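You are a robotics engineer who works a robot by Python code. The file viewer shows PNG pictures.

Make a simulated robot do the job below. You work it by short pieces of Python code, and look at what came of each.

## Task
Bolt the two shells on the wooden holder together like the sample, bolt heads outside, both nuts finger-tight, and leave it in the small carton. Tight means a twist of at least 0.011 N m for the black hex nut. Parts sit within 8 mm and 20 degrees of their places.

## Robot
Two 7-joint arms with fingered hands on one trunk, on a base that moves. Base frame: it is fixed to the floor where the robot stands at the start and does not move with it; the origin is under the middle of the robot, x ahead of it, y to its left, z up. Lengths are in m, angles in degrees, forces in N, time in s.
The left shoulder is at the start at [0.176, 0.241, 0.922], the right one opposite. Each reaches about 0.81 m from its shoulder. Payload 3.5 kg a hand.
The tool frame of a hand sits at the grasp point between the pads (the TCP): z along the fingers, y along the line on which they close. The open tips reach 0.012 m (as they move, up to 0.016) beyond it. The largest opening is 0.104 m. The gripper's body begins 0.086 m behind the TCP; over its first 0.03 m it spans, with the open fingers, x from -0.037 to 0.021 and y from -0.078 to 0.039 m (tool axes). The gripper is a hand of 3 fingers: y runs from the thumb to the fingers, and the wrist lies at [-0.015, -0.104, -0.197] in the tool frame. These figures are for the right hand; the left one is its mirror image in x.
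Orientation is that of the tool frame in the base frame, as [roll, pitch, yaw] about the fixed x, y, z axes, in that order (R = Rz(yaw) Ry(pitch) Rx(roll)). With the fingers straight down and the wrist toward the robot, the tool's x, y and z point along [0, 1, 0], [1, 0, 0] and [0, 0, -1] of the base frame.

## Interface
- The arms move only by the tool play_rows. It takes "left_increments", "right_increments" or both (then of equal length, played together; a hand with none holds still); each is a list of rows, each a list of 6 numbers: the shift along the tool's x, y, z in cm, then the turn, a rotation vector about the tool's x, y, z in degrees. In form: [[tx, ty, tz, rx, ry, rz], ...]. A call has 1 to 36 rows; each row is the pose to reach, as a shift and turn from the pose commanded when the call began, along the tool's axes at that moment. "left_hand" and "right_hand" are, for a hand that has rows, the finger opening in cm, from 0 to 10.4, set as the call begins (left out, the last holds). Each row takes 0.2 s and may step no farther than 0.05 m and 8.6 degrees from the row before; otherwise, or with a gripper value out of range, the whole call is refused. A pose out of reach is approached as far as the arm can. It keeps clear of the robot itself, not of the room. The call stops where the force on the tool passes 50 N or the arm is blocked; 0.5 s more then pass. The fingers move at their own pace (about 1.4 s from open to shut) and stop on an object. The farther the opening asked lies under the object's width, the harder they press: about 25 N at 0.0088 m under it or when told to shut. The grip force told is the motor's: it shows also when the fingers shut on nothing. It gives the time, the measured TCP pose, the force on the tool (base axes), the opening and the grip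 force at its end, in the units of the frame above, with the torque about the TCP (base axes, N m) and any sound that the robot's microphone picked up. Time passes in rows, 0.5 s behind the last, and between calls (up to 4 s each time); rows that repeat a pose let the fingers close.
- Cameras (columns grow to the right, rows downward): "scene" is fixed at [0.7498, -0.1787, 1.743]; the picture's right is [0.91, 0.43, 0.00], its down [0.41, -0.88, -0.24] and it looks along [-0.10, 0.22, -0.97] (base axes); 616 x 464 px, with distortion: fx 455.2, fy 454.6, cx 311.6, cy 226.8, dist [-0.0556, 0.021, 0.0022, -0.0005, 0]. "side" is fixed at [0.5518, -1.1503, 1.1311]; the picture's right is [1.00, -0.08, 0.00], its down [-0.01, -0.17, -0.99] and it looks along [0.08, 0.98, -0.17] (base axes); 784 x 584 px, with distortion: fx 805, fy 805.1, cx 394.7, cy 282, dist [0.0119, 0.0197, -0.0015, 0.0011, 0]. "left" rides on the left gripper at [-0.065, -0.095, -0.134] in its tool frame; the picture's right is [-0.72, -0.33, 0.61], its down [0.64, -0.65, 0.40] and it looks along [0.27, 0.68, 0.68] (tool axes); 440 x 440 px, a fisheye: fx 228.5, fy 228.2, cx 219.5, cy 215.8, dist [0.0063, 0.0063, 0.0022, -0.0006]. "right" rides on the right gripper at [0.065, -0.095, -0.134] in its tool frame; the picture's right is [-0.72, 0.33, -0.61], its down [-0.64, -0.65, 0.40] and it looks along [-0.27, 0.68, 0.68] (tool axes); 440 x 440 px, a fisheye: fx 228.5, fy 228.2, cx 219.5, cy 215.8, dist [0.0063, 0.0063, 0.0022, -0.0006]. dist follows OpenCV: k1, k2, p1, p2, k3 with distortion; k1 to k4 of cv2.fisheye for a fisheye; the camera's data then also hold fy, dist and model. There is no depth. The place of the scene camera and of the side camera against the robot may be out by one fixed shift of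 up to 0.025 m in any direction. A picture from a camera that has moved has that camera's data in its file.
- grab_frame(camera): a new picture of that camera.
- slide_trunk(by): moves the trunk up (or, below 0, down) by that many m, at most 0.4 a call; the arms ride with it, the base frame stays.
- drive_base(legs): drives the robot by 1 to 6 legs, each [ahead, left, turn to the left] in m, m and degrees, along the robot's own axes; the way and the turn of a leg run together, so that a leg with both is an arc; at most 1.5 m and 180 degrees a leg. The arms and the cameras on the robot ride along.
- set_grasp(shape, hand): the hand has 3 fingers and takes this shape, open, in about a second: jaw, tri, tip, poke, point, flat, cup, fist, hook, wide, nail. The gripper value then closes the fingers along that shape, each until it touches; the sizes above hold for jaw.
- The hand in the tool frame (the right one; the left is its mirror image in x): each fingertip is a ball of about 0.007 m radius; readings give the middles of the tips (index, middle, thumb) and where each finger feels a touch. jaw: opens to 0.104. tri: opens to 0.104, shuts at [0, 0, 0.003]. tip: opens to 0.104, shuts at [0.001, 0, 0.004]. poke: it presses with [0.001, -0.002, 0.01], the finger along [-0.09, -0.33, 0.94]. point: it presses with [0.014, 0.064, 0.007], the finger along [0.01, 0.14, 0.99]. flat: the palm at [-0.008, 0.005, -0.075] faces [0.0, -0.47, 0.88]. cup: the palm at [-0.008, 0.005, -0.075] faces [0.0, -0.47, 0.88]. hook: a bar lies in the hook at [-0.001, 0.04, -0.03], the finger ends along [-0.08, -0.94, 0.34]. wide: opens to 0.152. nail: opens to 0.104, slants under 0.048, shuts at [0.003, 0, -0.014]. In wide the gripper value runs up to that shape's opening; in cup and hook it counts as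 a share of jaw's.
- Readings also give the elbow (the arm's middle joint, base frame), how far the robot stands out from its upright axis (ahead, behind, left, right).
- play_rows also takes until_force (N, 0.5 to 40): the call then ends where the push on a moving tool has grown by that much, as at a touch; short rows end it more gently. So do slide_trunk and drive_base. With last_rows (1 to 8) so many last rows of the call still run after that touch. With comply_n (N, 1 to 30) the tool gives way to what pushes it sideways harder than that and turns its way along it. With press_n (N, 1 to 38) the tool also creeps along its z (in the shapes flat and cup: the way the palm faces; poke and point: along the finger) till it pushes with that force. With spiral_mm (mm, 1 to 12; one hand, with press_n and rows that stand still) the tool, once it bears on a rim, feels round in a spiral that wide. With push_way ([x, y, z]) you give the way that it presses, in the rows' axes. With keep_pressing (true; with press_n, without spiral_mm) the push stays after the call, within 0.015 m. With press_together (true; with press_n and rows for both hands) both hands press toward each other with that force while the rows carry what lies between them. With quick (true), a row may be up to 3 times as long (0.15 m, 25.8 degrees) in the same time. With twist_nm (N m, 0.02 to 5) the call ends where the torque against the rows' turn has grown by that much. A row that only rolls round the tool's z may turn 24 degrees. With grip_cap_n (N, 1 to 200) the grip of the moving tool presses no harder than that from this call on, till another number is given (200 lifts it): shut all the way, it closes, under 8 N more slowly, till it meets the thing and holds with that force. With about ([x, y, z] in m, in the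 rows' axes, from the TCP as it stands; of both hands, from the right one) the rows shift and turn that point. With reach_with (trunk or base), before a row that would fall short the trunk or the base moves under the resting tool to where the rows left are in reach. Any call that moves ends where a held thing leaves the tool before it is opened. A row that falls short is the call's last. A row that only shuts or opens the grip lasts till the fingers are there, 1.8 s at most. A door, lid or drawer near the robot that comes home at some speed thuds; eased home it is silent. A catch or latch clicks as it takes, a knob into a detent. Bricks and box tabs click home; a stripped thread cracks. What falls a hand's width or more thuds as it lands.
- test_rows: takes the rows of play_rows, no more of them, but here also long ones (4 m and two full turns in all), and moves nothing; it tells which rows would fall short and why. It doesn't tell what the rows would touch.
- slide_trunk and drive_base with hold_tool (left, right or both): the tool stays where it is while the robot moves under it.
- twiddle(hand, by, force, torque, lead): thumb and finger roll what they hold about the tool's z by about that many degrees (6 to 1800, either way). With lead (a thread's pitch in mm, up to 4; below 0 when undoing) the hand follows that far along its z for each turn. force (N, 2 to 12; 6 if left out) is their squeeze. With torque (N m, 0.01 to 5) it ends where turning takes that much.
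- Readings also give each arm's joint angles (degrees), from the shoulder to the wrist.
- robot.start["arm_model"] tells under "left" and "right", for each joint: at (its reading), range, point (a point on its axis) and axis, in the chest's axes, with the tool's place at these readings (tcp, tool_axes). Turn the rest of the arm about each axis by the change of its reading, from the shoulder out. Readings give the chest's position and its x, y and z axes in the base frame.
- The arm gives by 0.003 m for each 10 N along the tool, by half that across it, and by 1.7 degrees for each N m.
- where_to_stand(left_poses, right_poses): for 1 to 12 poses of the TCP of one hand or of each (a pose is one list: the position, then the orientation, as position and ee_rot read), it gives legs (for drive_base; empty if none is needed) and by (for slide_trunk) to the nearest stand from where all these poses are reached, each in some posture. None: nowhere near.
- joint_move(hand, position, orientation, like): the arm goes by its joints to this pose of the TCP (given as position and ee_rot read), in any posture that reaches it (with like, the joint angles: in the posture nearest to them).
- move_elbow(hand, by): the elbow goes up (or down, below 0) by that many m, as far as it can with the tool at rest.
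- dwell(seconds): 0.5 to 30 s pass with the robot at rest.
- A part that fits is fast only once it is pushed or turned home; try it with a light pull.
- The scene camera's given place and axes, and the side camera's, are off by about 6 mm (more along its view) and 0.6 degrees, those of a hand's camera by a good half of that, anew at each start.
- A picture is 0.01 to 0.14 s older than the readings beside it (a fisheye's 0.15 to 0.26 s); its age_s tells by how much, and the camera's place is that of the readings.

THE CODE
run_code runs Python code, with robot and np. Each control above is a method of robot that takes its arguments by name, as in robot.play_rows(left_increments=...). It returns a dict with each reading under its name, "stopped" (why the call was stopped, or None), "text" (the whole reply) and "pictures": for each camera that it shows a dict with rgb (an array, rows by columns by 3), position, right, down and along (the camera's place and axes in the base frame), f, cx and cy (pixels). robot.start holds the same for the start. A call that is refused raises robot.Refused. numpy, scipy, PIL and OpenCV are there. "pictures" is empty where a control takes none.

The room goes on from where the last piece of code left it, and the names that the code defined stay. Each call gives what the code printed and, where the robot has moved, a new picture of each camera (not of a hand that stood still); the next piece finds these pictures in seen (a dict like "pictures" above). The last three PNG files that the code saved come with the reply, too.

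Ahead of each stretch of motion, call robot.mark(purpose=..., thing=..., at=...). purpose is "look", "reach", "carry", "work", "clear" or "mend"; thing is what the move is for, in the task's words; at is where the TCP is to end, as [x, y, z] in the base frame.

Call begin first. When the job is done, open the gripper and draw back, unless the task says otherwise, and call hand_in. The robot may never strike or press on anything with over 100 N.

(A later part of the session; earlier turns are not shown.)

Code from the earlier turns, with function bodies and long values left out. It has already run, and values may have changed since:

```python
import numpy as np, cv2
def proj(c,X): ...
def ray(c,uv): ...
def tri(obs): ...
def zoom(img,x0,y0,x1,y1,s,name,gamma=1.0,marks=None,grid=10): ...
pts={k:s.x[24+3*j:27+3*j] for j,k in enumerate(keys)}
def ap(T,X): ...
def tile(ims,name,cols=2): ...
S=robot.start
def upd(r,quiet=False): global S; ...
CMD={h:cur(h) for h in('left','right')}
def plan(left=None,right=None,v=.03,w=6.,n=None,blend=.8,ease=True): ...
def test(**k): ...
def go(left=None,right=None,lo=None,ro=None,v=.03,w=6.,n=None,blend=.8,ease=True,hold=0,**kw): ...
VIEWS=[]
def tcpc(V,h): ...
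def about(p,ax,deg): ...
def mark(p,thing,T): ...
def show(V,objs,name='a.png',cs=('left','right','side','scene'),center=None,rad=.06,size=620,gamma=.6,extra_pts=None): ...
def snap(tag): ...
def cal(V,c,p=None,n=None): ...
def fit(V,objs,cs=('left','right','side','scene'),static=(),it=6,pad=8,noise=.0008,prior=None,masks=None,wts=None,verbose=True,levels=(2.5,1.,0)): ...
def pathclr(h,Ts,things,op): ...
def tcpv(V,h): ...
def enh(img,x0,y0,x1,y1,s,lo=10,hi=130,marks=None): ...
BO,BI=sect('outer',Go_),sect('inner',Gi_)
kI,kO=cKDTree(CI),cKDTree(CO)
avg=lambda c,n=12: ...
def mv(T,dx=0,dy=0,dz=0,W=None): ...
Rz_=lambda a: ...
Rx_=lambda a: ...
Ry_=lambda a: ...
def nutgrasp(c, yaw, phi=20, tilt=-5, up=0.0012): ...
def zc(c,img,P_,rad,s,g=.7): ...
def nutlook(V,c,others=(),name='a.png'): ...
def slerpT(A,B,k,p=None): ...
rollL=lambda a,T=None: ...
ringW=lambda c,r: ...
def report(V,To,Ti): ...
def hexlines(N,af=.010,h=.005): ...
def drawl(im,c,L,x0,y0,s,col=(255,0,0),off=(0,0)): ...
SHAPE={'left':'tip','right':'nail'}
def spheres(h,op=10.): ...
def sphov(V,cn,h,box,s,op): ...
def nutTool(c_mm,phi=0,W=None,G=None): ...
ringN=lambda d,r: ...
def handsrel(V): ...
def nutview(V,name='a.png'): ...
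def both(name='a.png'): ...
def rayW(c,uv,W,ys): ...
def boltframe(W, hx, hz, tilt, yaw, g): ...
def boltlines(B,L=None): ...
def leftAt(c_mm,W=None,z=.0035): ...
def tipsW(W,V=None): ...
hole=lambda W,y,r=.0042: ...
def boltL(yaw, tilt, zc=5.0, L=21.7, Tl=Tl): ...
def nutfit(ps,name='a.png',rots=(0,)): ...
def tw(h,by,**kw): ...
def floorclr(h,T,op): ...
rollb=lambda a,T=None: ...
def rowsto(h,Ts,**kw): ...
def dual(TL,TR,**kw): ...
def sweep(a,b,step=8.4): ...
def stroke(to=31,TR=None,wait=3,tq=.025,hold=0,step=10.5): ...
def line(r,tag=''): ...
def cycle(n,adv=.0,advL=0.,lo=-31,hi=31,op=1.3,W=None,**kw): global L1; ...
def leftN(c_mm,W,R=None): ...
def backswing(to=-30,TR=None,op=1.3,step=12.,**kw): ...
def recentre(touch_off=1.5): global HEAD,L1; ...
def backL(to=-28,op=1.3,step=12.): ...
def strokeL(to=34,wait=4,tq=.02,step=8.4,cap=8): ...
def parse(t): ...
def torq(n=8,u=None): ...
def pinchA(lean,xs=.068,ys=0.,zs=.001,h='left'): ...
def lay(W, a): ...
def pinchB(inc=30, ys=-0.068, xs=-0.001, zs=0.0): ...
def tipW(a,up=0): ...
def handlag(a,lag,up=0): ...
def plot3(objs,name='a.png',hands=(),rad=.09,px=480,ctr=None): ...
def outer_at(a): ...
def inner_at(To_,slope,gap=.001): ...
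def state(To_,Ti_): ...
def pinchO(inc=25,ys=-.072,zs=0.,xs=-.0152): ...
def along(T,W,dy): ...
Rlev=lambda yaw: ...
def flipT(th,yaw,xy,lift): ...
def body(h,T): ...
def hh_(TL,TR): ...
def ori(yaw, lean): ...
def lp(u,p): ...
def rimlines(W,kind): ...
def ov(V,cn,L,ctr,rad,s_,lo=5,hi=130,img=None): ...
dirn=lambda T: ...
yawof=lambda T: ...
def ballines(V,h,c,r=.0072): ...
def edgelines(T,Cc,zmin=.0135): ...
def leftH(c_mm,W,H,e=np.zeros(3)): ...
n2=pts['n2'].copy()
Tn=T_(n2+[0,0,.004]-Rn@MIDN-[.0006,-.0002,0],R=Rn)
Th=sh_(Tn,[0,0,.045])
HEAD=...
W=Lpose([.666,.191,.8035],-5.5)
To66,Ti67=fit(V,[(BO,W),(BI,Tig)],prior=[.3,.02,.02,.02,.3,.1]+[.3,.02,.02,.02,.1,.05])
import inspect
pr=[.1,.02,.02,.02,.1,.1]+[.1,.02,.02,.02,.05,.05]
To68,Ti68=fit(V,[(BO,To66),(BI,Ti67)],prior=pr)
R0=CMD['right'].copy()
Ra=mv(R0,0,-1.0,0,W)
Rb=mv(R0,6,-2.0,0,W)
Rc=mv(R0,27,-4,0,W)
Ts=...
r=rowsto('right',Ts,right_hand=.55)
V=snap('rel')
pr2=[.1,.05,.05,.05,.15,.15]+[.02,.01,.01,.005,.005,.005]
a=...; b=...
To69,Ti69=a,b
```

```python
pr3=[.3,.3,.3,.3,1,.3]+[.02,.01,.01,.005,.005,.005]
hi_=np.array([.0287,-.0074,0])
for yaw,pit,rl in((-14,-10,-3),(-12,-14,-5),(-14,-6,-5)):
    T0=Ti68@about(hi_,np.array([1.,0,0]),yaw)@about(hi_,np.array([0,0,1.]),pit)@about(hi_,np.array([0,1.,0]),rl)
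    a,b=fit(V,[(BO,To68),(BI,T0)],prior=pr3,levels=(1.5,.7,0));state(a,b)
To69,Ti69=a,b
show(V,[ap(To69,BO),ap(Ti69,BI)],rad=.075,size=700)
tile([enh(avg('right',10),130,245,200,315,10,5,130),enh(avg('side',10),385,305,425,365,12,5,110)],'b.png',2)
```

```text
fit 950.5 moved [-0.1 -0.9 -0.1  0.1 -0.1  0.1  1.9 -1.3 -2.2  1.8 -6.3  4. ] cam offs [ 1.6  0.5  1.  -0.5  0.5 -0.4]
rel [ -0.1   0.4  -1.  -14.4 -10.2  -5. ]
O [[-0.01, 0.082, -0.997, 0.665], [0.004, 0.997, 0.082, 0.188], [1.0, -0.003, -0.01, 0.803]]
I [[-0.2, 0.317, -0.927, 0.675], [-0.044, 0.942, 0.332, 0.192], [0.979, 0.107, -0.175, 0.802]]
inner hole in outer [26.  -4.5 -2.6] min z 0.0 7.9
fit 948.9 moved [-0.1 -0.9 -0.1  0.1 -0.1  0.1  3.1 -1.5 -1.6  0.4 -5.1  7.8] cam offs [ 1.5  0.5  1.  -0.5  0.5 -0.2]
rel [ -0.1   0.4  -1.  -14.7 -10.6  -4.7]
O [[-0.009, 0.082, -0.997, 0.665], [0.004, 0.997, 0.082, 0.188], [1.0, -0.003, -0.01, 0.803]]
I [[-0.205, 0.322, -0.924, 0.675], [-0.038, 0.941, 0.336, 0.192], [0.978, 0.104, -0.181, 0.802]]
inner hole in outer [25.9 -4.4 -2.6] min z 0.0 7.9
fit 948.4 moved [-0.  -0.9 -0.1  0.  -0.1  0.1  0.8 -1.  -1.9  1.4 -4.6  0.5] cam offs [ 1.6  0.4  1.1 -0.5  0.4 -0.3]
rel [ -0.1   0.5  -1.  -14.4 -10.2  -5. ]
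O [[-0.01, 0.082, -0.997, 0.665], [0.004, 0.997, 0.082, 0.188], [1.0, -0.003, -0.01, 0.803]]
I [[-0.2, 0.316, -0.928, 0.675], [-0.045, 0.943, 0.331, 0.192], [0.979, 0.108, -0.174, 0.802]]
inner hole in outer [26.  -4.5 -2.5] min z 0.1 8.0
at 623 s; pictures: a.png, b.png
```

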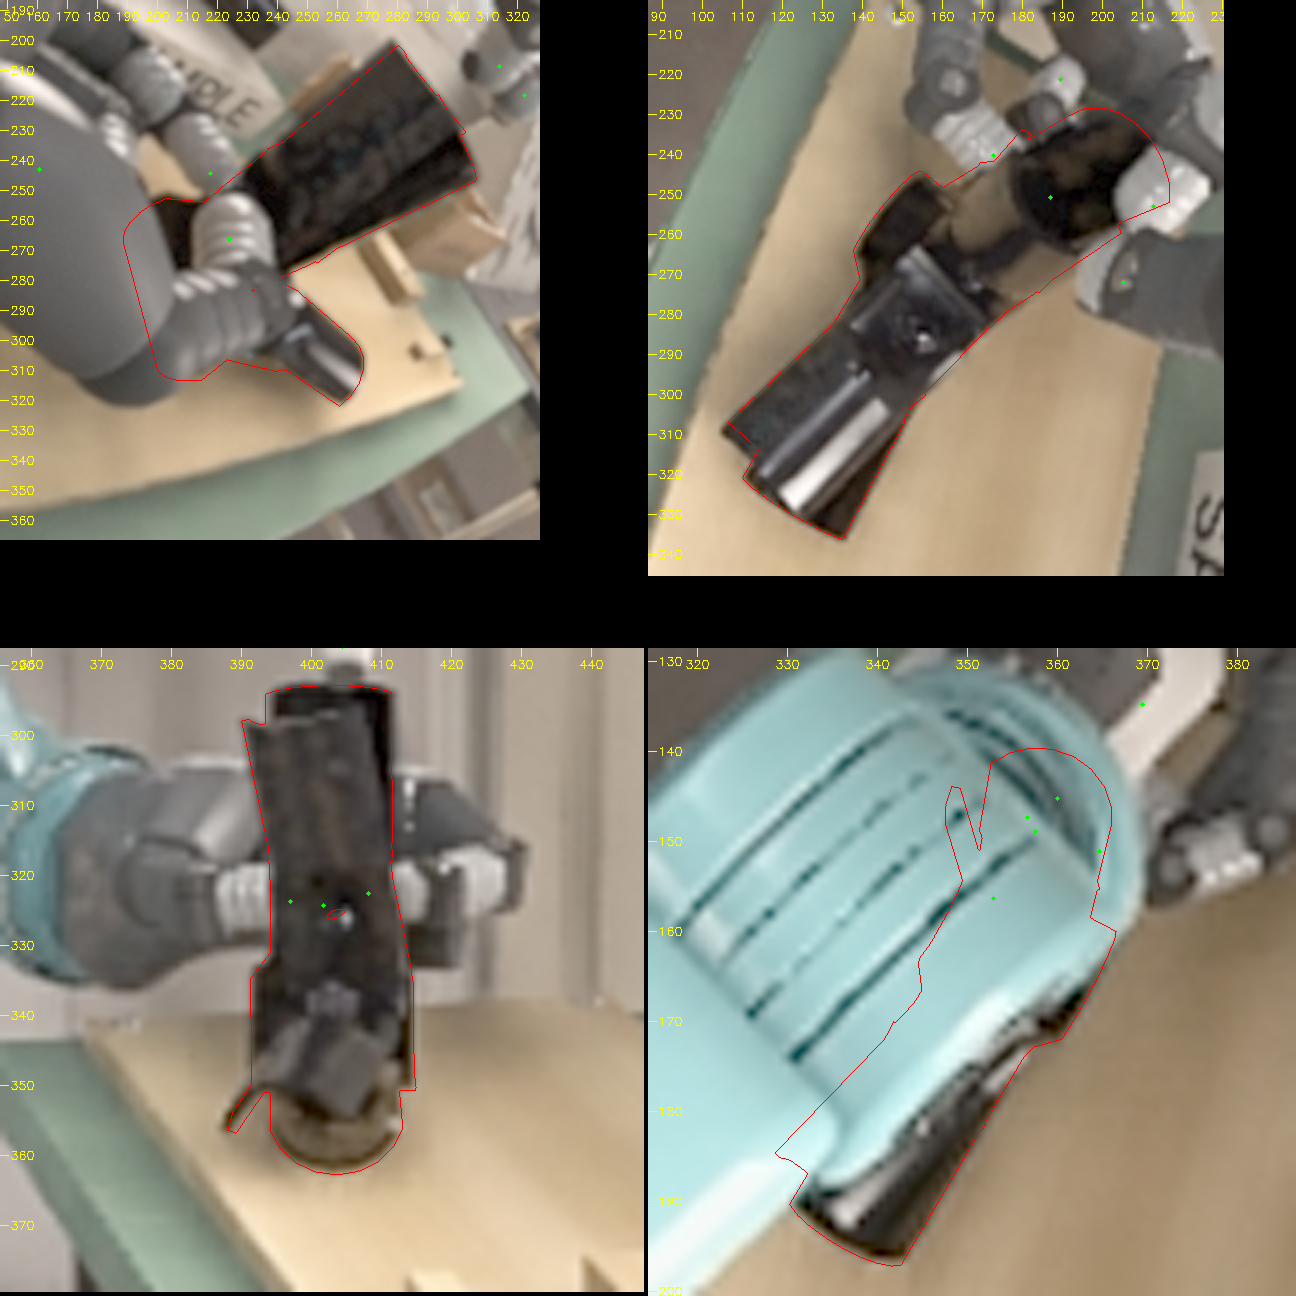

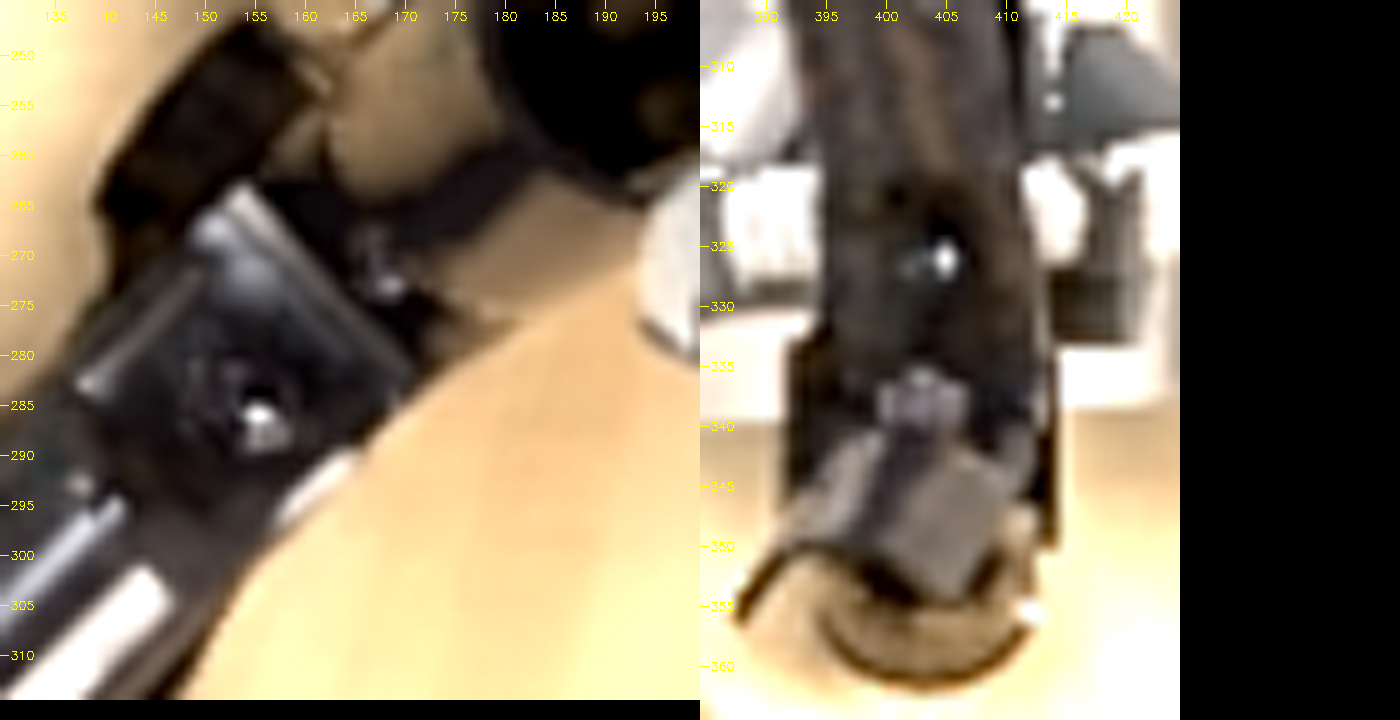

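```python
print(n2,Tn[:3].round(4),Th[:3,3])
mid=slerpT(CMD['right'],Th,.35);mid[:3,3]=[.668,.10,.912]
Pn=plan(right=[mid,Th],v=.03,w=7)['right']
print(len(Pn));pathclr('right',Pn[:8],[('O',kO,To69),('I',kI,Ti69)],.55)
o=test(right=[mid,Th],v=.03,w=7)
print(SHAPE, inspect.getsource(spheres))
```

```text
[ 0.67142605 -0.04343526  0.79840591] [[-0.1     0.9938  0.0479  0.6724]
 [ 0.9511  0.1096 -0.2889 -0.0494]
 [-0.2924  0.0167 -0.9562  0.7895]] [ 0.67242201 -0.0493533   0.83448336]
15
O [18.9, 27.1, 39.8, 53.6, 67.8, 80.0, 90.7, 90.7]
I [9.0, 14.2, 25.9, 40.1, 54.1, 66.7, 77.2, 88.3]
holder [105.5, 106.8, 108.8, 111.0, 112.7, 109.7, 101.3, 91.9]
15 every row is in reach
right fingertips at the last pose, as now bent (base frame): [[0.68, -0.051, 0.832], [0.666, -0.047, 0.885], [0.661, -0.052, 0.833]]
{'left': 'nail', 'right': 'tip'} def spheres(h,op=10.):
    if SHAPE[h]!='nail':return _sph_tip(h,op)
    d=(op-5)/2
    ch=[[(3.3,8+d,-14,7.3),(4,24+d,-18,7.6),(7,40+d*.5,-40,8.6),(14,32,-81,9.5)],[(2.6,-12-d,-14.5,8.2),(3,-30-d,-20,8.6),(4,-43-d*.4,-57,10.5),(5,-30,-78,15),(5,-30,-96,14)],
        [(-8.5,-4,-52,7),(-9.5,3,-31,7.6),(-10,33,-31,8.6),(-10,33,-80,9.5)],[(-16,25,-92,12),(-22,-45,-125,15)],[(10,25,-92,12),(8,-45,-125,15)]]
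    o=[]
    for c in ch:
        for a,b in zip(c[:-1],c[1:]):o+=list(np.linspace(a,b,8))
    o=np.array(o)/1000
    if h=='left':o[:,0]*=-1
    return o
at 623 s; pictures: scene, side
```

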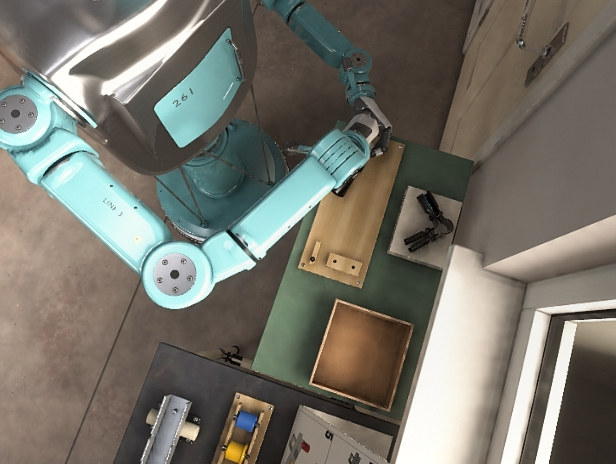

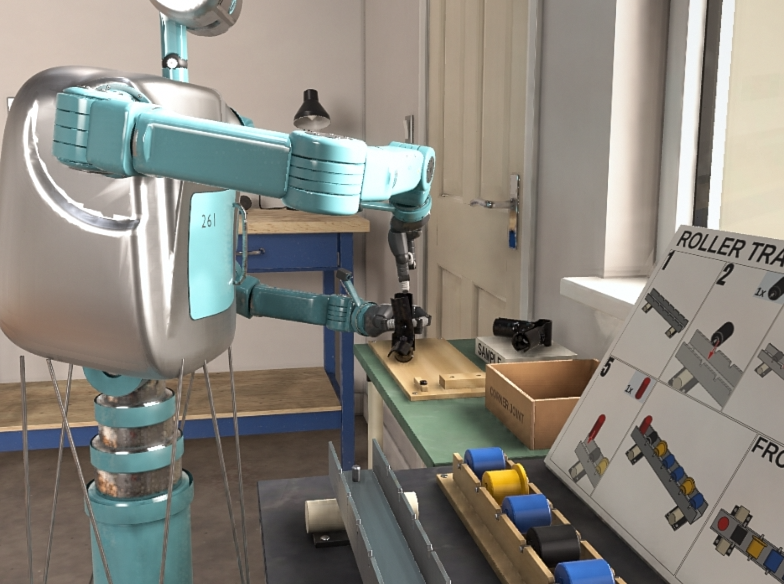

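```python
mark('reach','second hex nut',Tn)
r=go(right=[mid,Th],v=.03,w=7)
r=upd(robot.set_grasp(shape='nail',hand='right'),True);SHAPE['right']='nail';print(r['t'],r['stopped'])
T1=Tn.copy();T1[2,3]+=.010
r=go(right=T1,ro=2.0,v=.007,hold=1)
V=snap('n2');nutlook(V,n2)
```

```text
t 626.3
  + left_touch : [[-0.0027, 0.0031, -0.0073], None, [-0.0028, -0.0073, -0.0087]]
  + right joints allow a turn about the tool's z of : [100.0, -220.0]
right pos [0.6712, -0.051, 0.8374] rot [179.1, 16.9, 96.1] F [0.1, -0.2, 0.2] M [-0.01, 0.0, -0.01] open 0.0059 grip 0.0 
   tips [[0.0012, 0.0089, 0.0042], [-0.0093, -0.0038, -0.0478], [0.0011, -0.0099, 0.0027]] q [82.7, 32.8, -96.3, 120.1, 28.4, -86.6, 68.8] err(tool mm,deg) [-2.3 -1.3 -2.4  0.1  0.1 -0.1]
627.2 None
t 629.3
  + left_touch : [[-0.0023, 0.0035, -0.0079], None, [-0.0031, -0.0073, -0.0087]]
  + right joints allow a turn about the tool's z of : [110.0, -220.0]
right pos [0.6711, -0.0506, 0.8003] rot [179.1, 16.9, 96.2] F [0.0, -0.1, 0.5] M [-0.02, 0.0, -0.03] open 0.0212 grip 0.1 
   tips [[0.0026, 0.0157, -0.0138], [-0.0093, -0.0038, -0.0478], [0.0019, -0.0187, -0.0152]] q [79.7, 31.9, -99.3, 116.8, 23.9, -83.5, 70.4] err(tool mm,deg) [-1.3 -1.4 -0.5  0.   0.1 -0.2]
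n2 126 left cam-cmd [-0.1  0.6 -0.4] read-cmd [-1.6 -0.4  1.6] rot [-0.1 -0.   0.1]
n2 126 right cam-cmd [-1.9 -1.5  1.1] read-cmd [-1.3 -1.2  0.8] rot [ 0.  -0.  -0.3]
tips-nut [[ 13.8   0.8  14.8]
 [-20.3  -3.3  15.9]]
[[205.9, 253.2], [228.5, 237.5], [214.4, 275.2]]
[[422.6, 382.0], [432.2, 371.5], [408.6, 372.2]]
[[311.9, 258.6], [318.1, 260.0], [302.2, 254.6]]
at 629 s; pictures: scene, right, side, a.png
```

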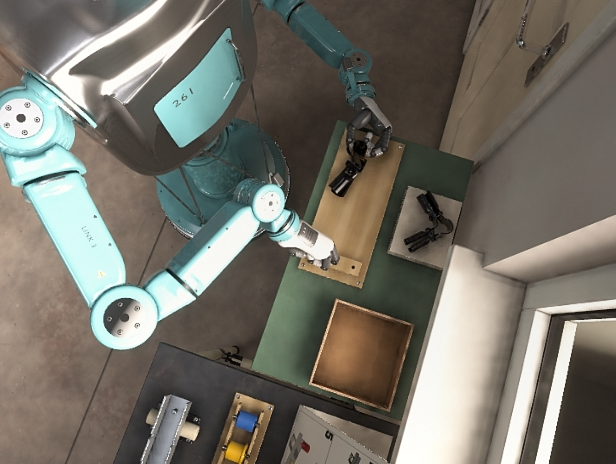

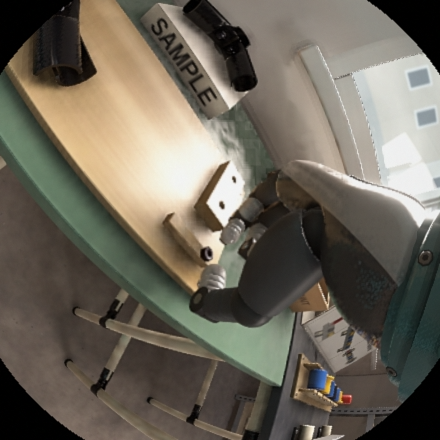

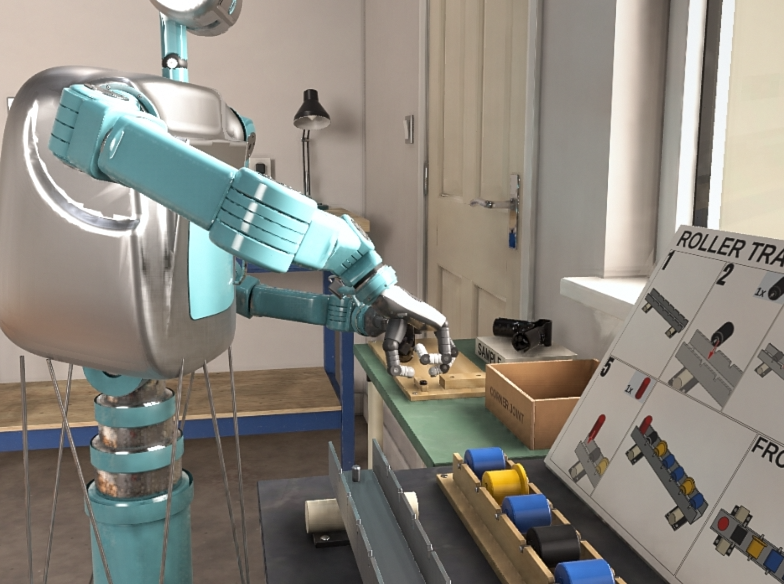

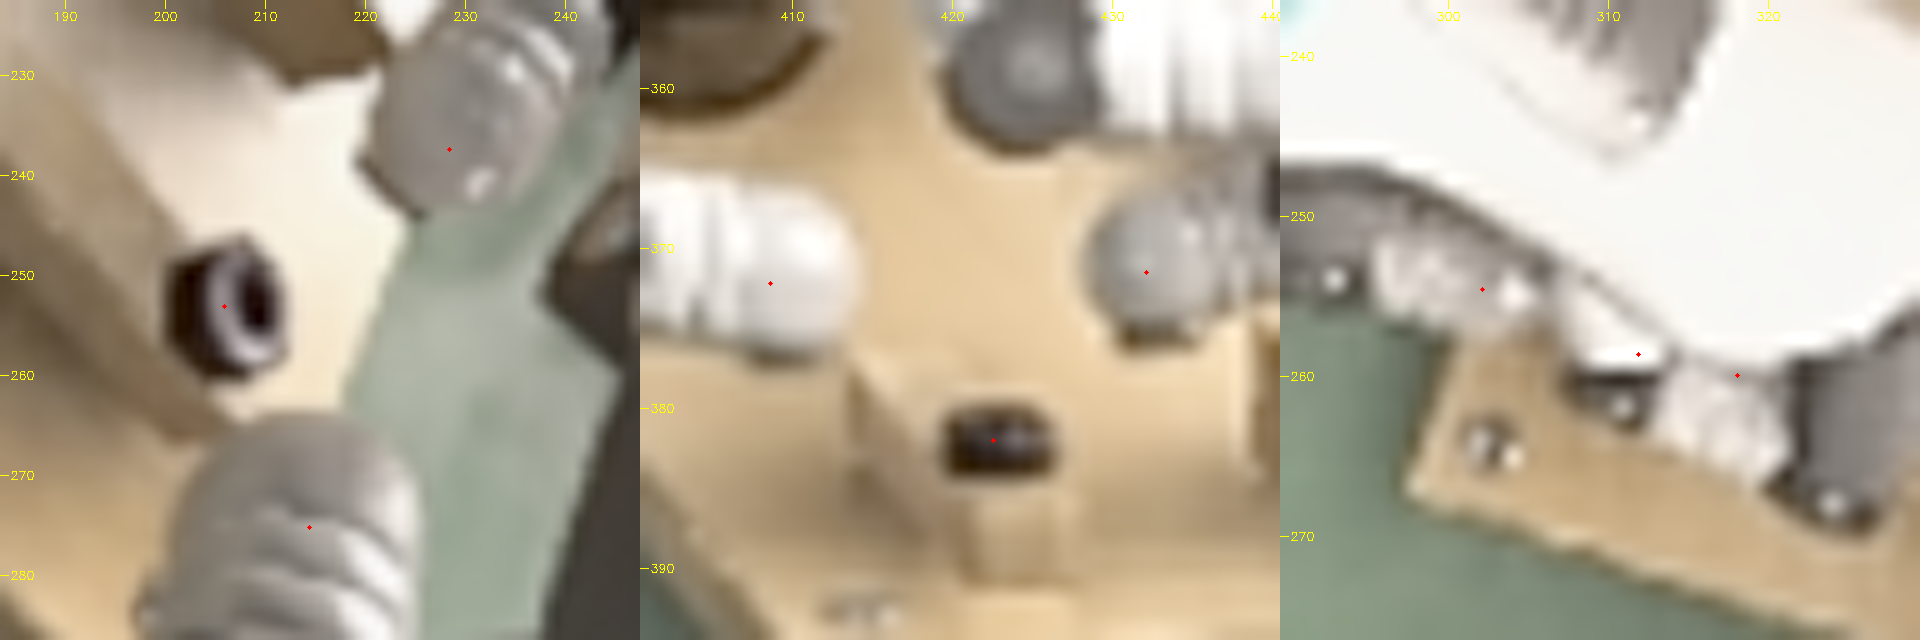

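```python
print({k:np.round(v,4) for k,v in pts.items()})
for i,v in enumerate(VIEWS):
    try:
        T=tcpc(v,'right');tp=ap(T,np.array(v['S']['right_fingertips'])[[0,2]])
        if np.linalg.norm(tp.mean(0)-pts['n1'])<.04:print(i,v.get('tag'),((tp-pts['n1'])*1000).round(1).tolist(),v['S']['right_opening'],v['S']['right_grip_force'],v['S'].get('right_touch'),v['S']['right_ft_force'],v['S']['right_ee_rot'])
    except Exception as e:pass
```

```text
{'sNL': array([0.6186, 0.2574, 0.7878]), 'sFL': array([0.739 , 0.2723, 0.7883]), 'sNR': array([ 0.6579, -0.0612,  0.7882]), 'sFR': array([ 0.7794, -0.0463,  0.7882]), 'b1': array([ 0.7149, -0.0279,  0.8154]), 'b2': array([ 0.7549, -0.0228,  0.8154]), 'n1': array([ 0.6678, -0.0134,  0.7985]), 'n2': array([ 0.6714, -0.0434,  0.7984]), 'cNR': array([ 0.6506, -0.0713,  0.7868]), 'cNL': array([0.6078, 0.2645, 0.7867]), 'pNL': array([0.7903, 0.1866, 0.8086]), 'pNR': array([0.808 , 0.0393, 0.8089]), 'oA': array([0.6777, 0.2389, 0.8061]), 'oB': array([0.6468, 0.1968, 0.8049]), 'iA': array([0.6821, 0.0946, 0.8034]), 'iB': array([0.6613, 0.0754, 0.8035]), 'cFL': array([0.7465, 0.2823, 0.7869]), 'cFR': array([ 0.7902, -0.0538,  0.7868]), 'tNL': array([0.585, 0.275, 0.778]), 'iS': array([0.6798, 0.0971, 0.8131])}
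33 over nut 1 [[17.2, 5.6, 25.5], [-17.5, 1.5, 22.6]] 0.0181 0.2 [[0.0013, -0.0003, 0.004], None, [0.0013, -0.002, 0.002]] [-0.6, 0.1, 0.6] [175.0, 19.9, 95.0]
34 at nut 1 [[18.5, 1.3, 4.0], [-16.3, -2.9, 1.1]] 0.0181 0.0 [[0.0013, -0.0003, 0.004], None, [0.0013, -0.002, 0.002]] [0.2, 1.1, -0.4] [175.1, 20.0, 95.1]
35 nut 1 pinched [[9.8, 2.6, 0.2], [-9.2, -1.4, 1.1]] 0.0055 9.8 [[0.0004, 0.0045, 0.0034], None, [-0.0005, -0.0049, 0.0029]] [-0.8, 0.1, 0.4] [175.1, 19.8, 95.1]
40 nut back [[8.3, 2.2, 1.7], [-10.8, 0.3, 0.4]] 0.0052 9.6 [[0.001, 0.0048, 0.0033], None, [0.0012, -0.0053, 0.0023]] [0.0, 0.1, 2.3] [174.8, 20.1, 94.8]
41 nail open [[55.1, 8.3, 26.8], [-59.6, -4.0, 17.8]] 0.0976 0.1 [[0.001, 0.0048, 0.0033], None, [0.0012, -0.0053, 0.0023]] [-0.9, 0.8, -0.1] [174.9, 20.1, 94.9]
42 nail 2cm [[17.2, 3.3, 31.1], [-19.8, -0.4, 32.1]] 0.0233 0.0 [[0.001, 0.0048, 0.0033], None, [0.0012, -0.0053, 0.0023]] [-0.5, 0.8, 0.2] [-180.0, 15.9, 96.0]
43 nail at nut [[17.5, 3.5, 4.8], [-16.4, 0.3, 6.1]] 0.0202 0.1 [[0.001, 0.0048, 0.0033], None, [0.0012, -0.0053, 0.0023]] [-0.2, -0.6, -0.4] [179.0, 17.1, 95.7]
44 nail pinched [[11.0, 1.7, 3.9], [-9.7, 0.8, 5.8]] 0.0063 7.0 [[0.0021, 0.0043, -0.0099], None, [0.0032, -0.0067, -0.0123]] [2.1, 0.6, 0.5] [179.1, 17.1, 95.7]
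45 nail lifted [[8.2, 2.9, 24.7], [-11.6, -0.2, 25.3]] 0.0038 7.5 [[0.001, 0.0013, -0.0075], None, [0.0018, -0.0076, -0.0074]] [-0.2, 0.7, 0.0] [179.1, 17.1, 95.7]
126 n2 [[17.4, -29.2, 14.8], [-16.8, -33.4, 15.8]] 0.0212 0.1 [[0.0019, 0.001, 0.0037], None, [0.0023, -0.0009, 0.0032]] [0.0, -0.1, 0.5] [179.1, 16.9, 96.2]
at 629 s; pictures: none, as the robot has not moved
```

```python
T2=CMD['right'].copy();T2[:3,3]+=[.0026,.0018,-.0110]
mark('reach','second hex nut',T2)
r=go(right=T2,v=.003,until_force=3)
V=snap('n2b');nutlook(V,n2)
```

```text
t 631.1
  + left_touch : [[-0.0034, 0.003, -0.0081], None, [-0.0024, -0.0071, -0.0086]]
  + right_touch : [[0.0035, 0.03, -0.0097], None, None]
  + right joints allow a turn about the tool's z of : [110.0, -220.0]
  + stopped in row 6 (right hand) : the force on the tool changed by as much as was asked; the commanded pose now lies on the row's line, as far along as the tool got
STOPPED: stopped in row 6 (right hand): the force on the tool changed by as much as was asked; the commanded pose now lies on the row's line, as far along as the tool got
right pos [0.6713, -0.0508, 0.7921] rot [179.0, 16.9, 96.2] F [-1.5, -0.1, 1.4] M [0.02, -0.02, -0.01] open 0.0197 grip 0.1 
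   tips [[0.0023, 0.0171, -0.0138], [-0.0093, -0.0038, -0.0478], [0.002, -0.0172, -0.0154]] q [78.7, 31.6, -99.6, 115.6, 22.7, -82.6, 70.5] err(tool mm,deg) [-0.  0. -0. -0. -0.  0.]
n2b 127 left cam-cmd [-0.2  0.6 -0.4] read-cmd [-1.7 -0.4  1.6] rot [-0.1 -0.   0.1]
n2b 127 right cam-cmd [0.8 0.4 1.8] read-cmd [0. 0. 0.] rot [-0.1 -0.2  0.1]
tips-nut [[ 16.8   1.1   8.3]
 [-17.4  -2.5   9.3]]
[[212.5, 254.0], [229.3, 236.4], [215.3, 273.2]]
[[422.6, 382.0], [434.2, 375.9], [410.7, 376.5]]
[[311.9, 258.6], [319.4, 261.0], [303.7, 255.4]]
at 631 s; pictures: scene, right, side, a.png
```

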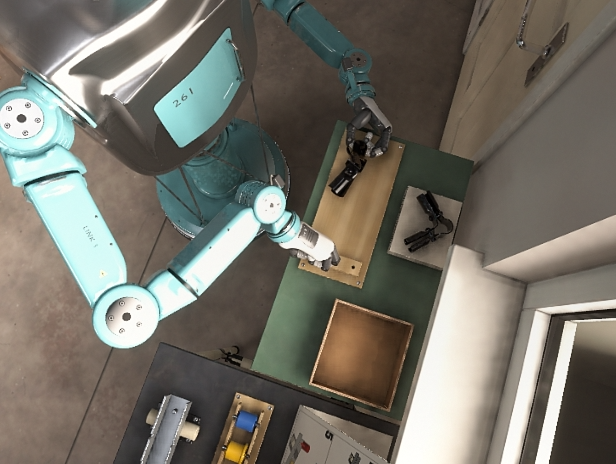

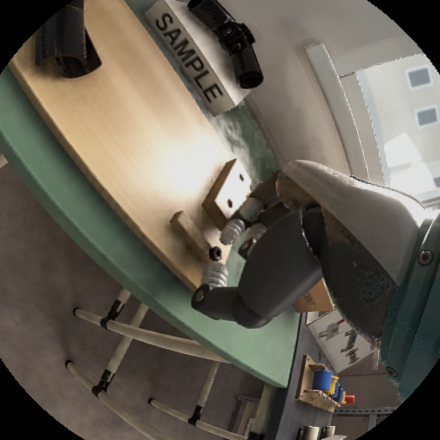

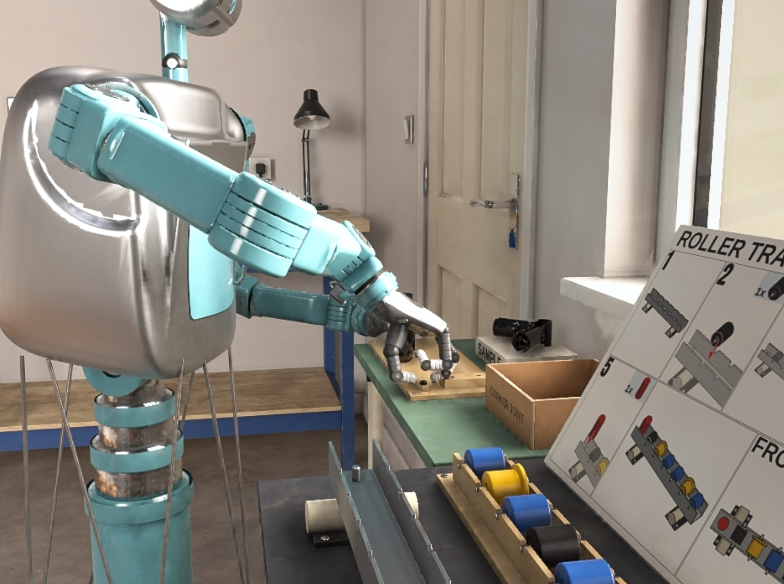

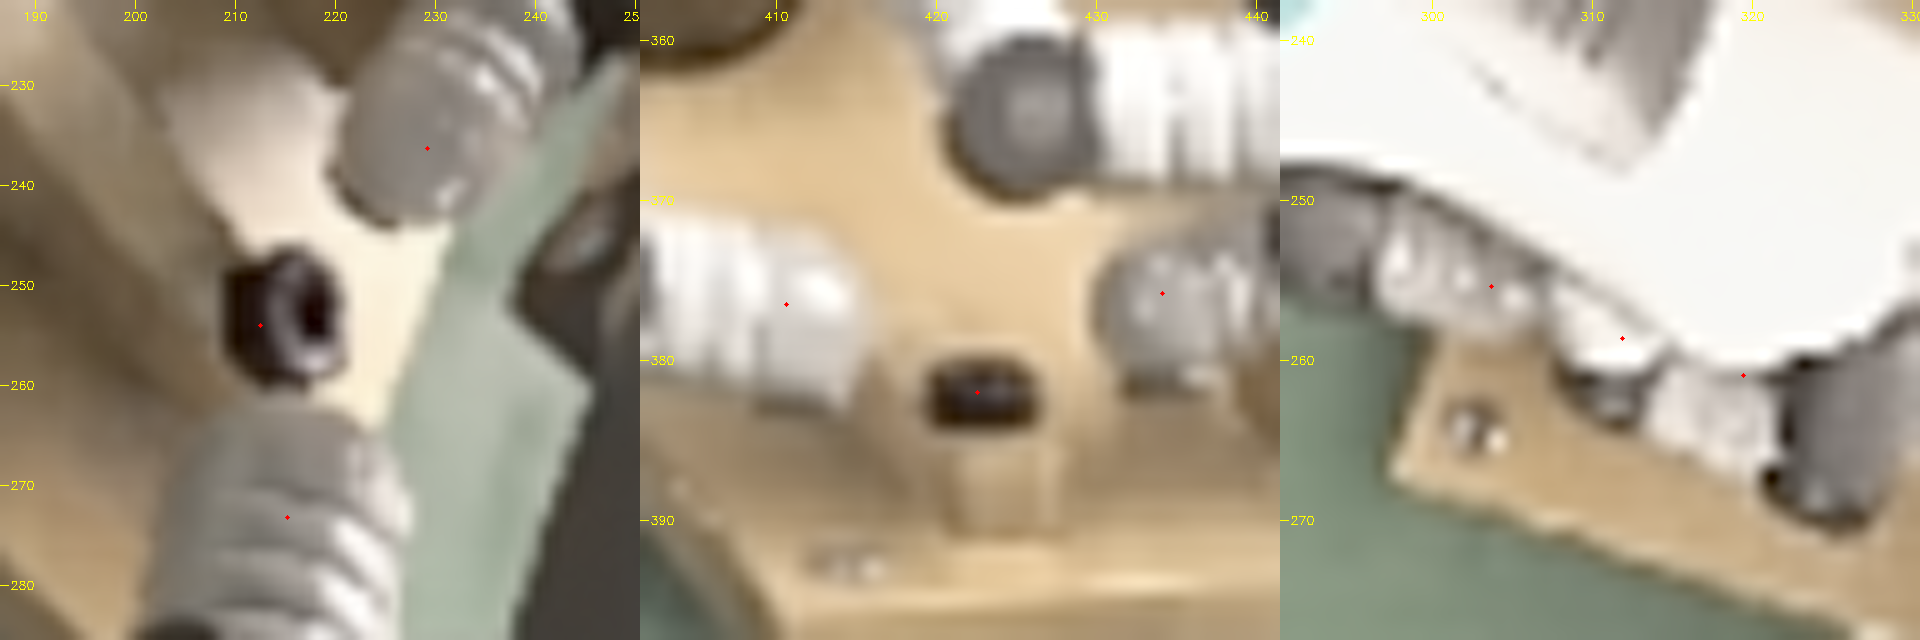

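```python
V126=VIEWS[126]
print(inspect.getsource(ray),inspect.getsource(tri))
tile([zoom(cal(V126,'right')['rgb'],180,150,260,240,8,None,1.2),zoom(cal(VIEWS[125],'side')['rgb'],410,360,495,400,9,None,1.),zoom(cal(VIEWS[125],'scene')['rgb'],295,235,375,290,9,None,1.)],'a.png',2)
```

```text
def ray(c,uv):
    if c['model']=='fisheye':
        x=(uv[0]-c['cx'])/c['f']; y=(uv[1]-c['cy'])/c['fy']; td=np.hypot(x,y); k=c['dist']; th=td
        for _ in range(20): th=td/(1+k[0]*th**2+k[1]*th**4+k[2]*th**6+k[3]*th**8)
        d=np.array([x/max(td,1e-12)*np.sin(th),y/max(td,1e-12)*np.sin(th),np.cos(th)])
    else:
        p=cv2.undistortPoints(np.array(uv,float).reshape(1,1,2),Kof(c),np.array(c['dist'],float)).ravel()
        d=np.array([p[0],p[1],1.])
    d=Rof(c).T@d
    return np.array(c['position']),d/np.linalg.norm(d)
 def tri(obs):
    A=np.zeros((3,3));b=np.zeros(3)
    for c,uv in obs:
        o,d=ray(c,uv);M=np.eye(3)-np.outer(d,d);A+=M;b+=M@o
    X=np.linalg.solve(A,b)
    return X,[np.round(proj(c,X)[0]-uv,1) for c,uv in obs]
at 631 s; pictures: a.png
```

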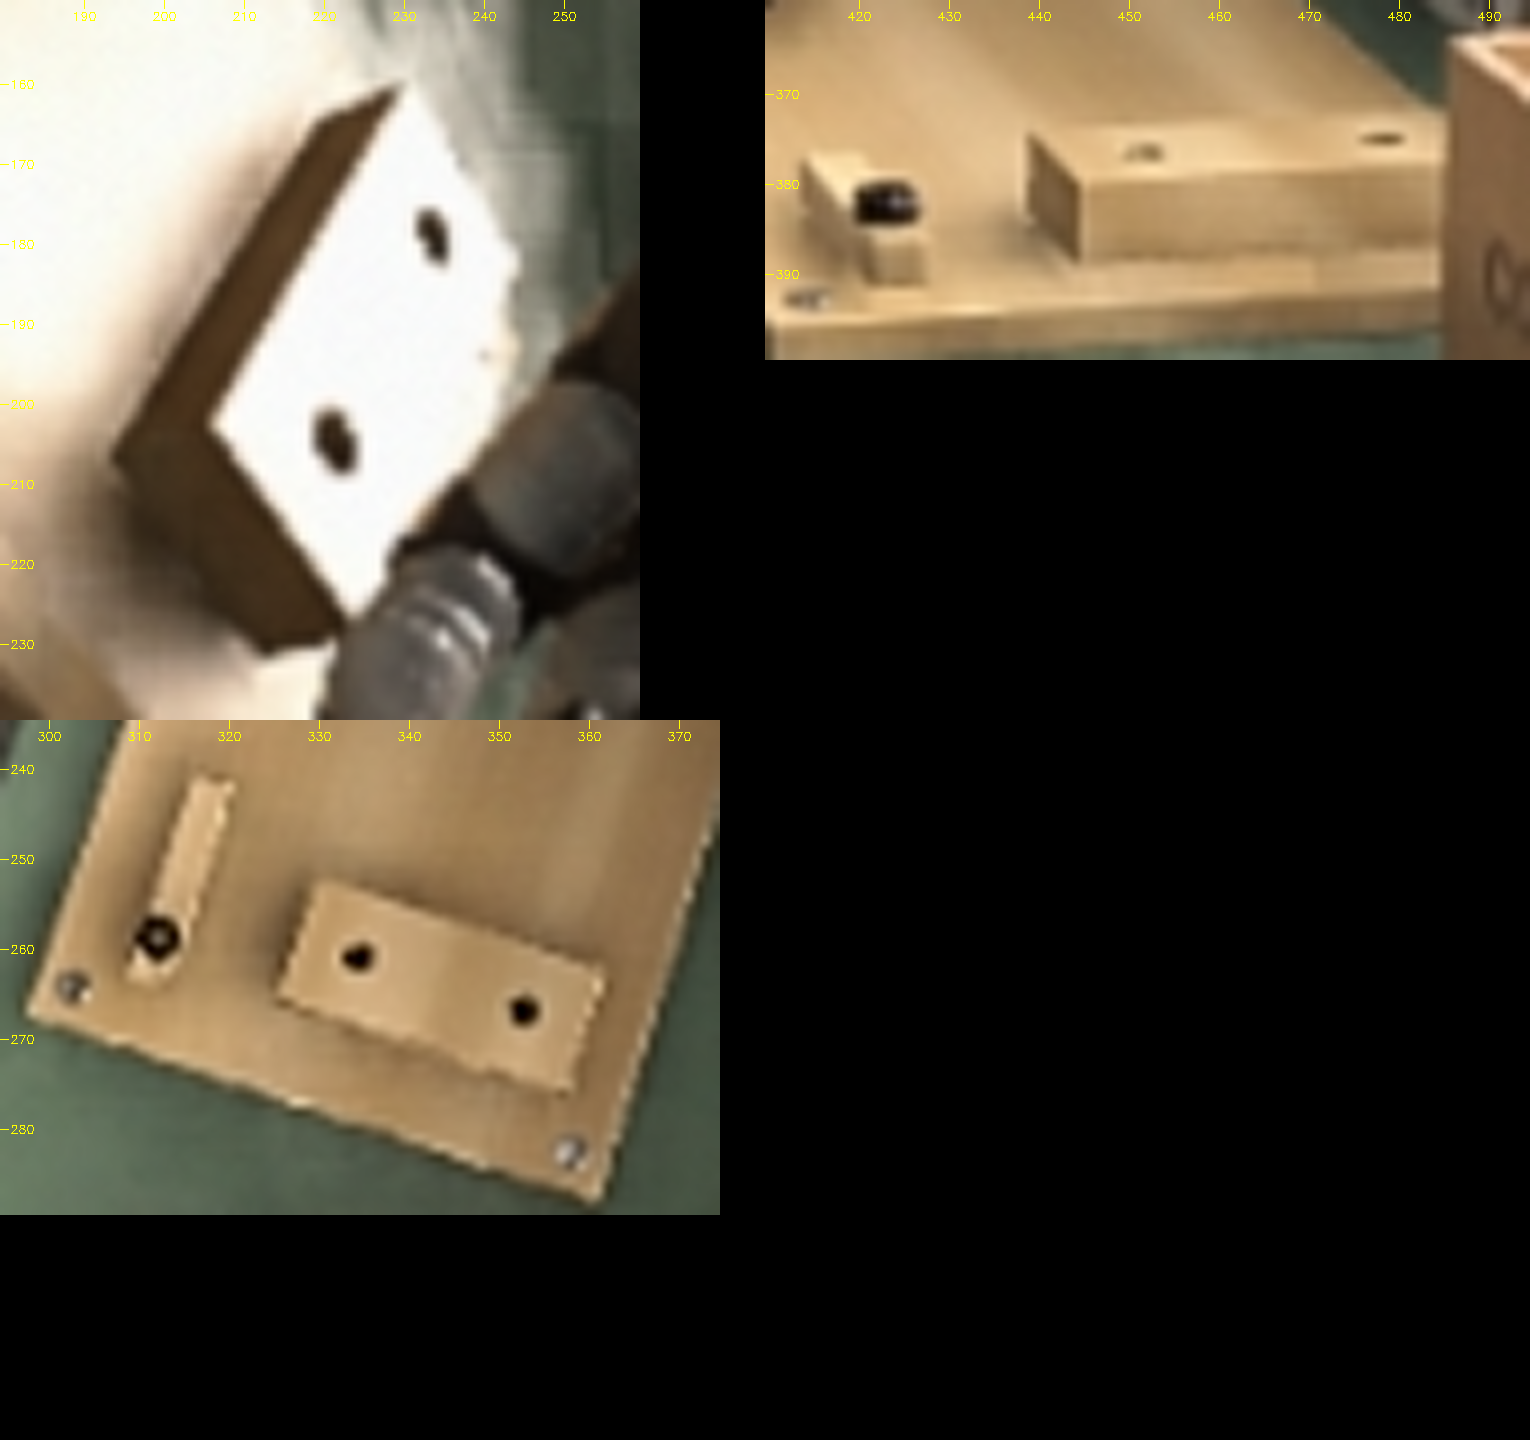

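```python
X,e=tri([(cal(VIEWS[125],'scene'),(325.5,265.2)),(cal(VIEWS[125],'side'),(444.8,379.5)),(cal(V126,'right'),(223.5,228.5))]);print(X.round(4),e);blkNR=X
X,e=tri([(cal(VIEWS[125],'scene'),(329.7,252)),(cal(VIEWS[125],'side'),(439,374.3)),(cal(V126,'right'),(205.5,202.5))]);print(X.round(4),e);blkNL=X
ims=[]
for v in(VIEWS[43],VIEWS[44],V):
    ims.append(zoom(cal(v,'right')['rgb'],190,205,260,285,7,None,.8))
for v in(VIEWS[43],VIEWS[44],V):
    ims.append(zoom(cal(v,'side')['rgb'],395,355,456,400,8,None,.8))
tile(ims,'a.png',3)
```

```text
[ 0.7028 -0.0441  0.8008] [array([-0.1, -0. ]), array([-0.3,  0.4]), array([ 0.7, -0.7])]
[ 0.6988 -0.0156  0.8011] [array([-0.2,  0.1]), array([0. , 0.1]), array([ 0. , -0.5])]
at 631 s; pictures: a.png
```

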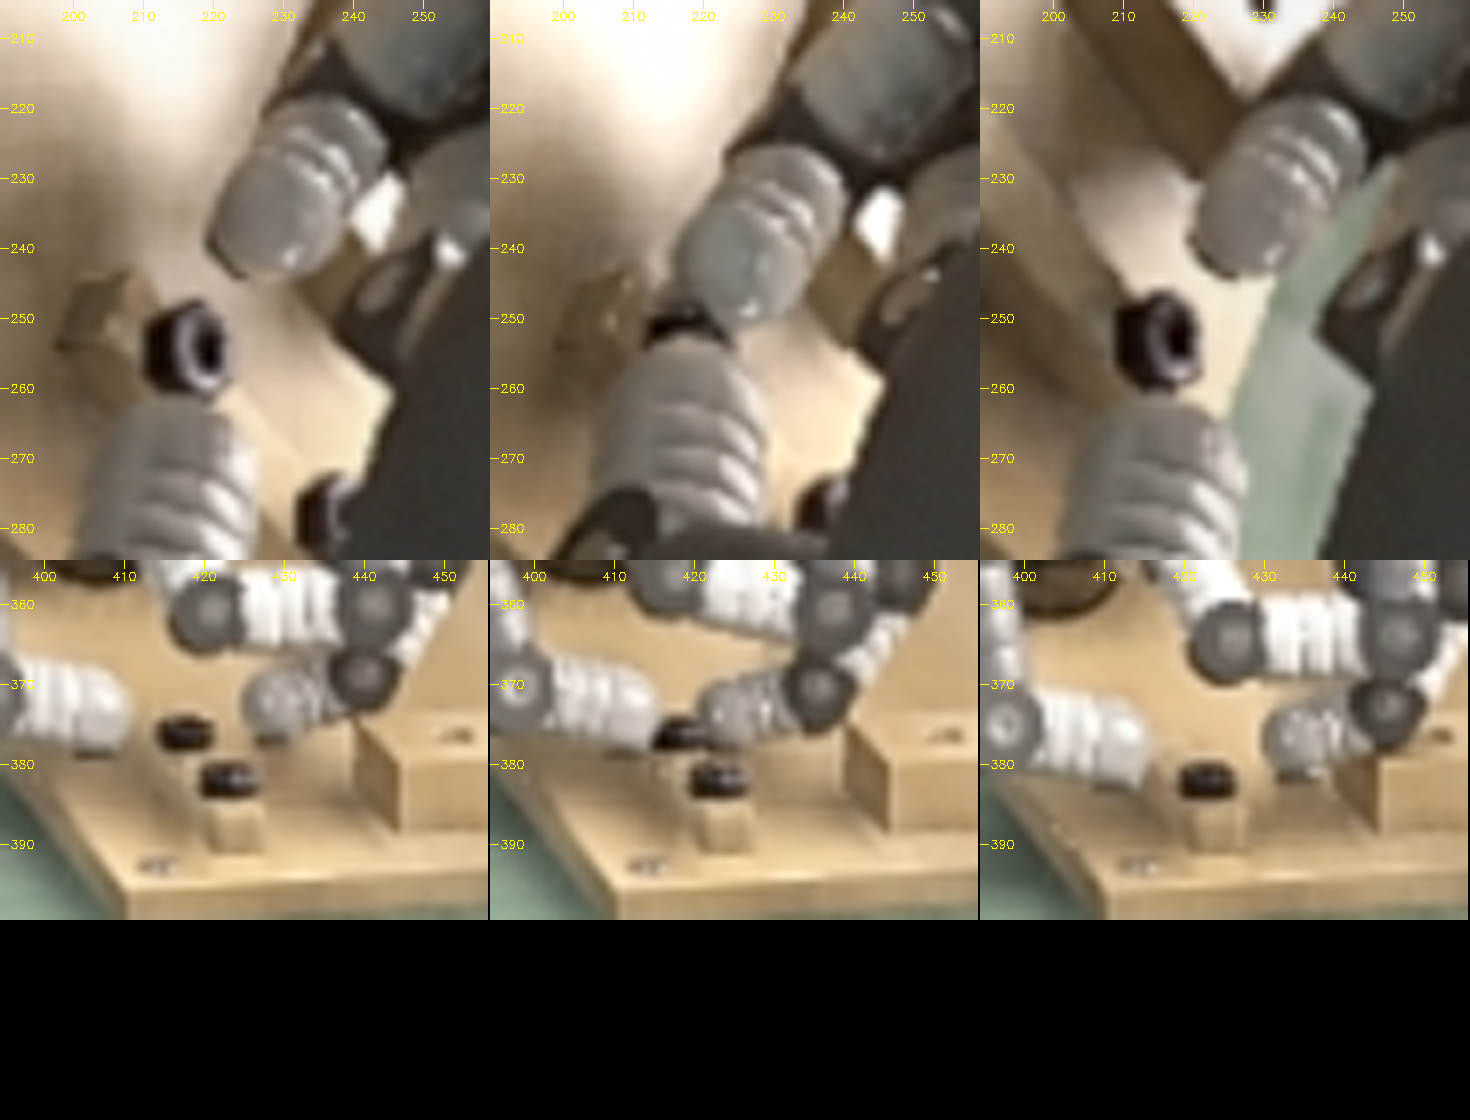

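```python
def nutin(v,pr_,ps_):
    X,e=tri([(cal(v,'right'),pr_),(cal(v,'side'),ps_)]);return (ap(np.linalg.inv(tcpc(v,'right')),X)*1000).round(1),e
cR=cal(V,'right');J=np.array([(proj(cR,n2-d)[0]-proj(cR,n2)[0]) for d in np.eye(3)*.001]).T;print(J.round(2))
# wanted px change (1.3,1.5) with dz=-2.2
print(np.linalg.solve(J[:,:2],np.array([1.3,1.5])-J[:,2]*-2.2))
print(np.array(S['right_joint angles']),[j['range'] for j in robot.start['arm_model']['right']['joints']] if 'joints' in robot.start['arm_model']['right'] else robot.start['arm_model']['right'].keys())
T3=CMD['right']@about(np.array([.0022,0,-.0145]),np.array([1.,0,0]),-6)
T3[:3,3]+=[0.0,.0012,-.0022]
o=test(right=T3,v=.003,w=2)
```

```text
[[-0.54  0.67 -1.09]
 [ 0.95  1.01  0.15]]
[ 1.98507032 -0.03654289]
[ 78.7  31.6 -99.6 115.6  22.7 -82.6  70.5] dict_keys(['at', 'range', 'point', 'axis', 'slides', 'tcp', 'tool_axes'])
5 every row is in reach
right fingertips at the last pose, as now bent (base frame): [[0.689, -0.04, 0.805], [0.664, -0.045, 0.838], [0.654, -0.045, 0.802]]
at 631 s; pictures: scene, side
```

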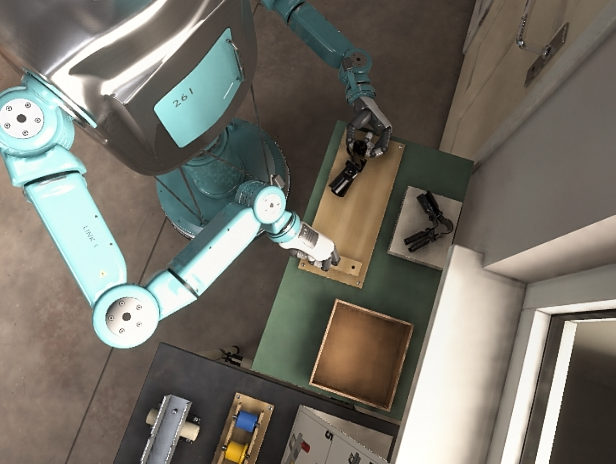

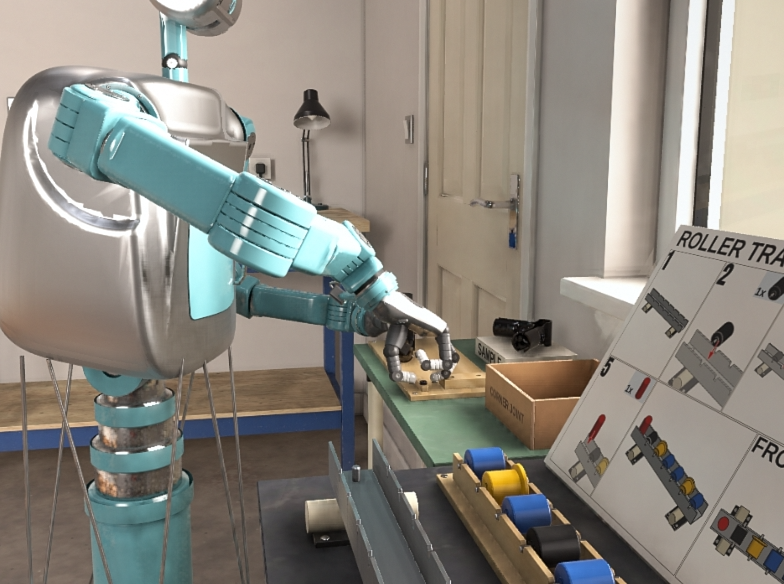

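```python
T3=CMD['right']@about(np.array([.0022,0,-.0145]),np.array([1.,0,0]),-6)
T3[:3,3]+=[0.0005,.0005,-.0022]
mark('reach','second hex nut',T3)
r=go(right=T3,v=.003,w=2,until_force=3)
V=snap('n2c');nutlook(V,n2)
```

```text
t 632.6
  + left_touch : [[-0.0039, 0.002, -0.0081], None, [-0.0036, -0.0071, -0.0081]]
  + right joints allow a turn about the tool's z of : [50.0, -230.0]
right pos [0.6739, -0.0474, 0.7903] rot [173.0, 17.0, 96.0] F [0.0, -0.5, -0.3] M [-0.01, 0.01, 0.0] open 0.0203 grip 0.2 
   tips [[0.0024, 0.017, -0.013], [-0.0093, -0.0038, -0.0478], [0.002, -0.0172, -0.0154]] q [76.7, 33.0, -101.2, 117.8, 13.8, -81.5, 73.3] err(tool mm,deg) [ 2.4  1.  -0.9  0.1 -0.1  0.2]
n2c 128 left cam-cmd [-0.1  0.7 -0.5] read-cmd [-1.6 -0.3  1.5] rot [-0.1 -0.   0.1]
n2c 128 right cam-cmd [1.9 2.4 1.4] read-cmd [0.6 2.7 0.3] rot [ 0.1 -0.   0.3]
tips-nut [[ 18.3   3.9   6.6]
 [-15.6  -0.5   5. ]]
[[216.1, 258.4], [228.5, 236.8], [215.3, 273.2]]
[[422.6, 382.0], [435.0, 376.4], [411.7, 379.0]]
[[311.9, 258.6], [320.7, 260.2], [304.9, 255.3]]
at 633 s; pictures: scene, right, side, a.png
```

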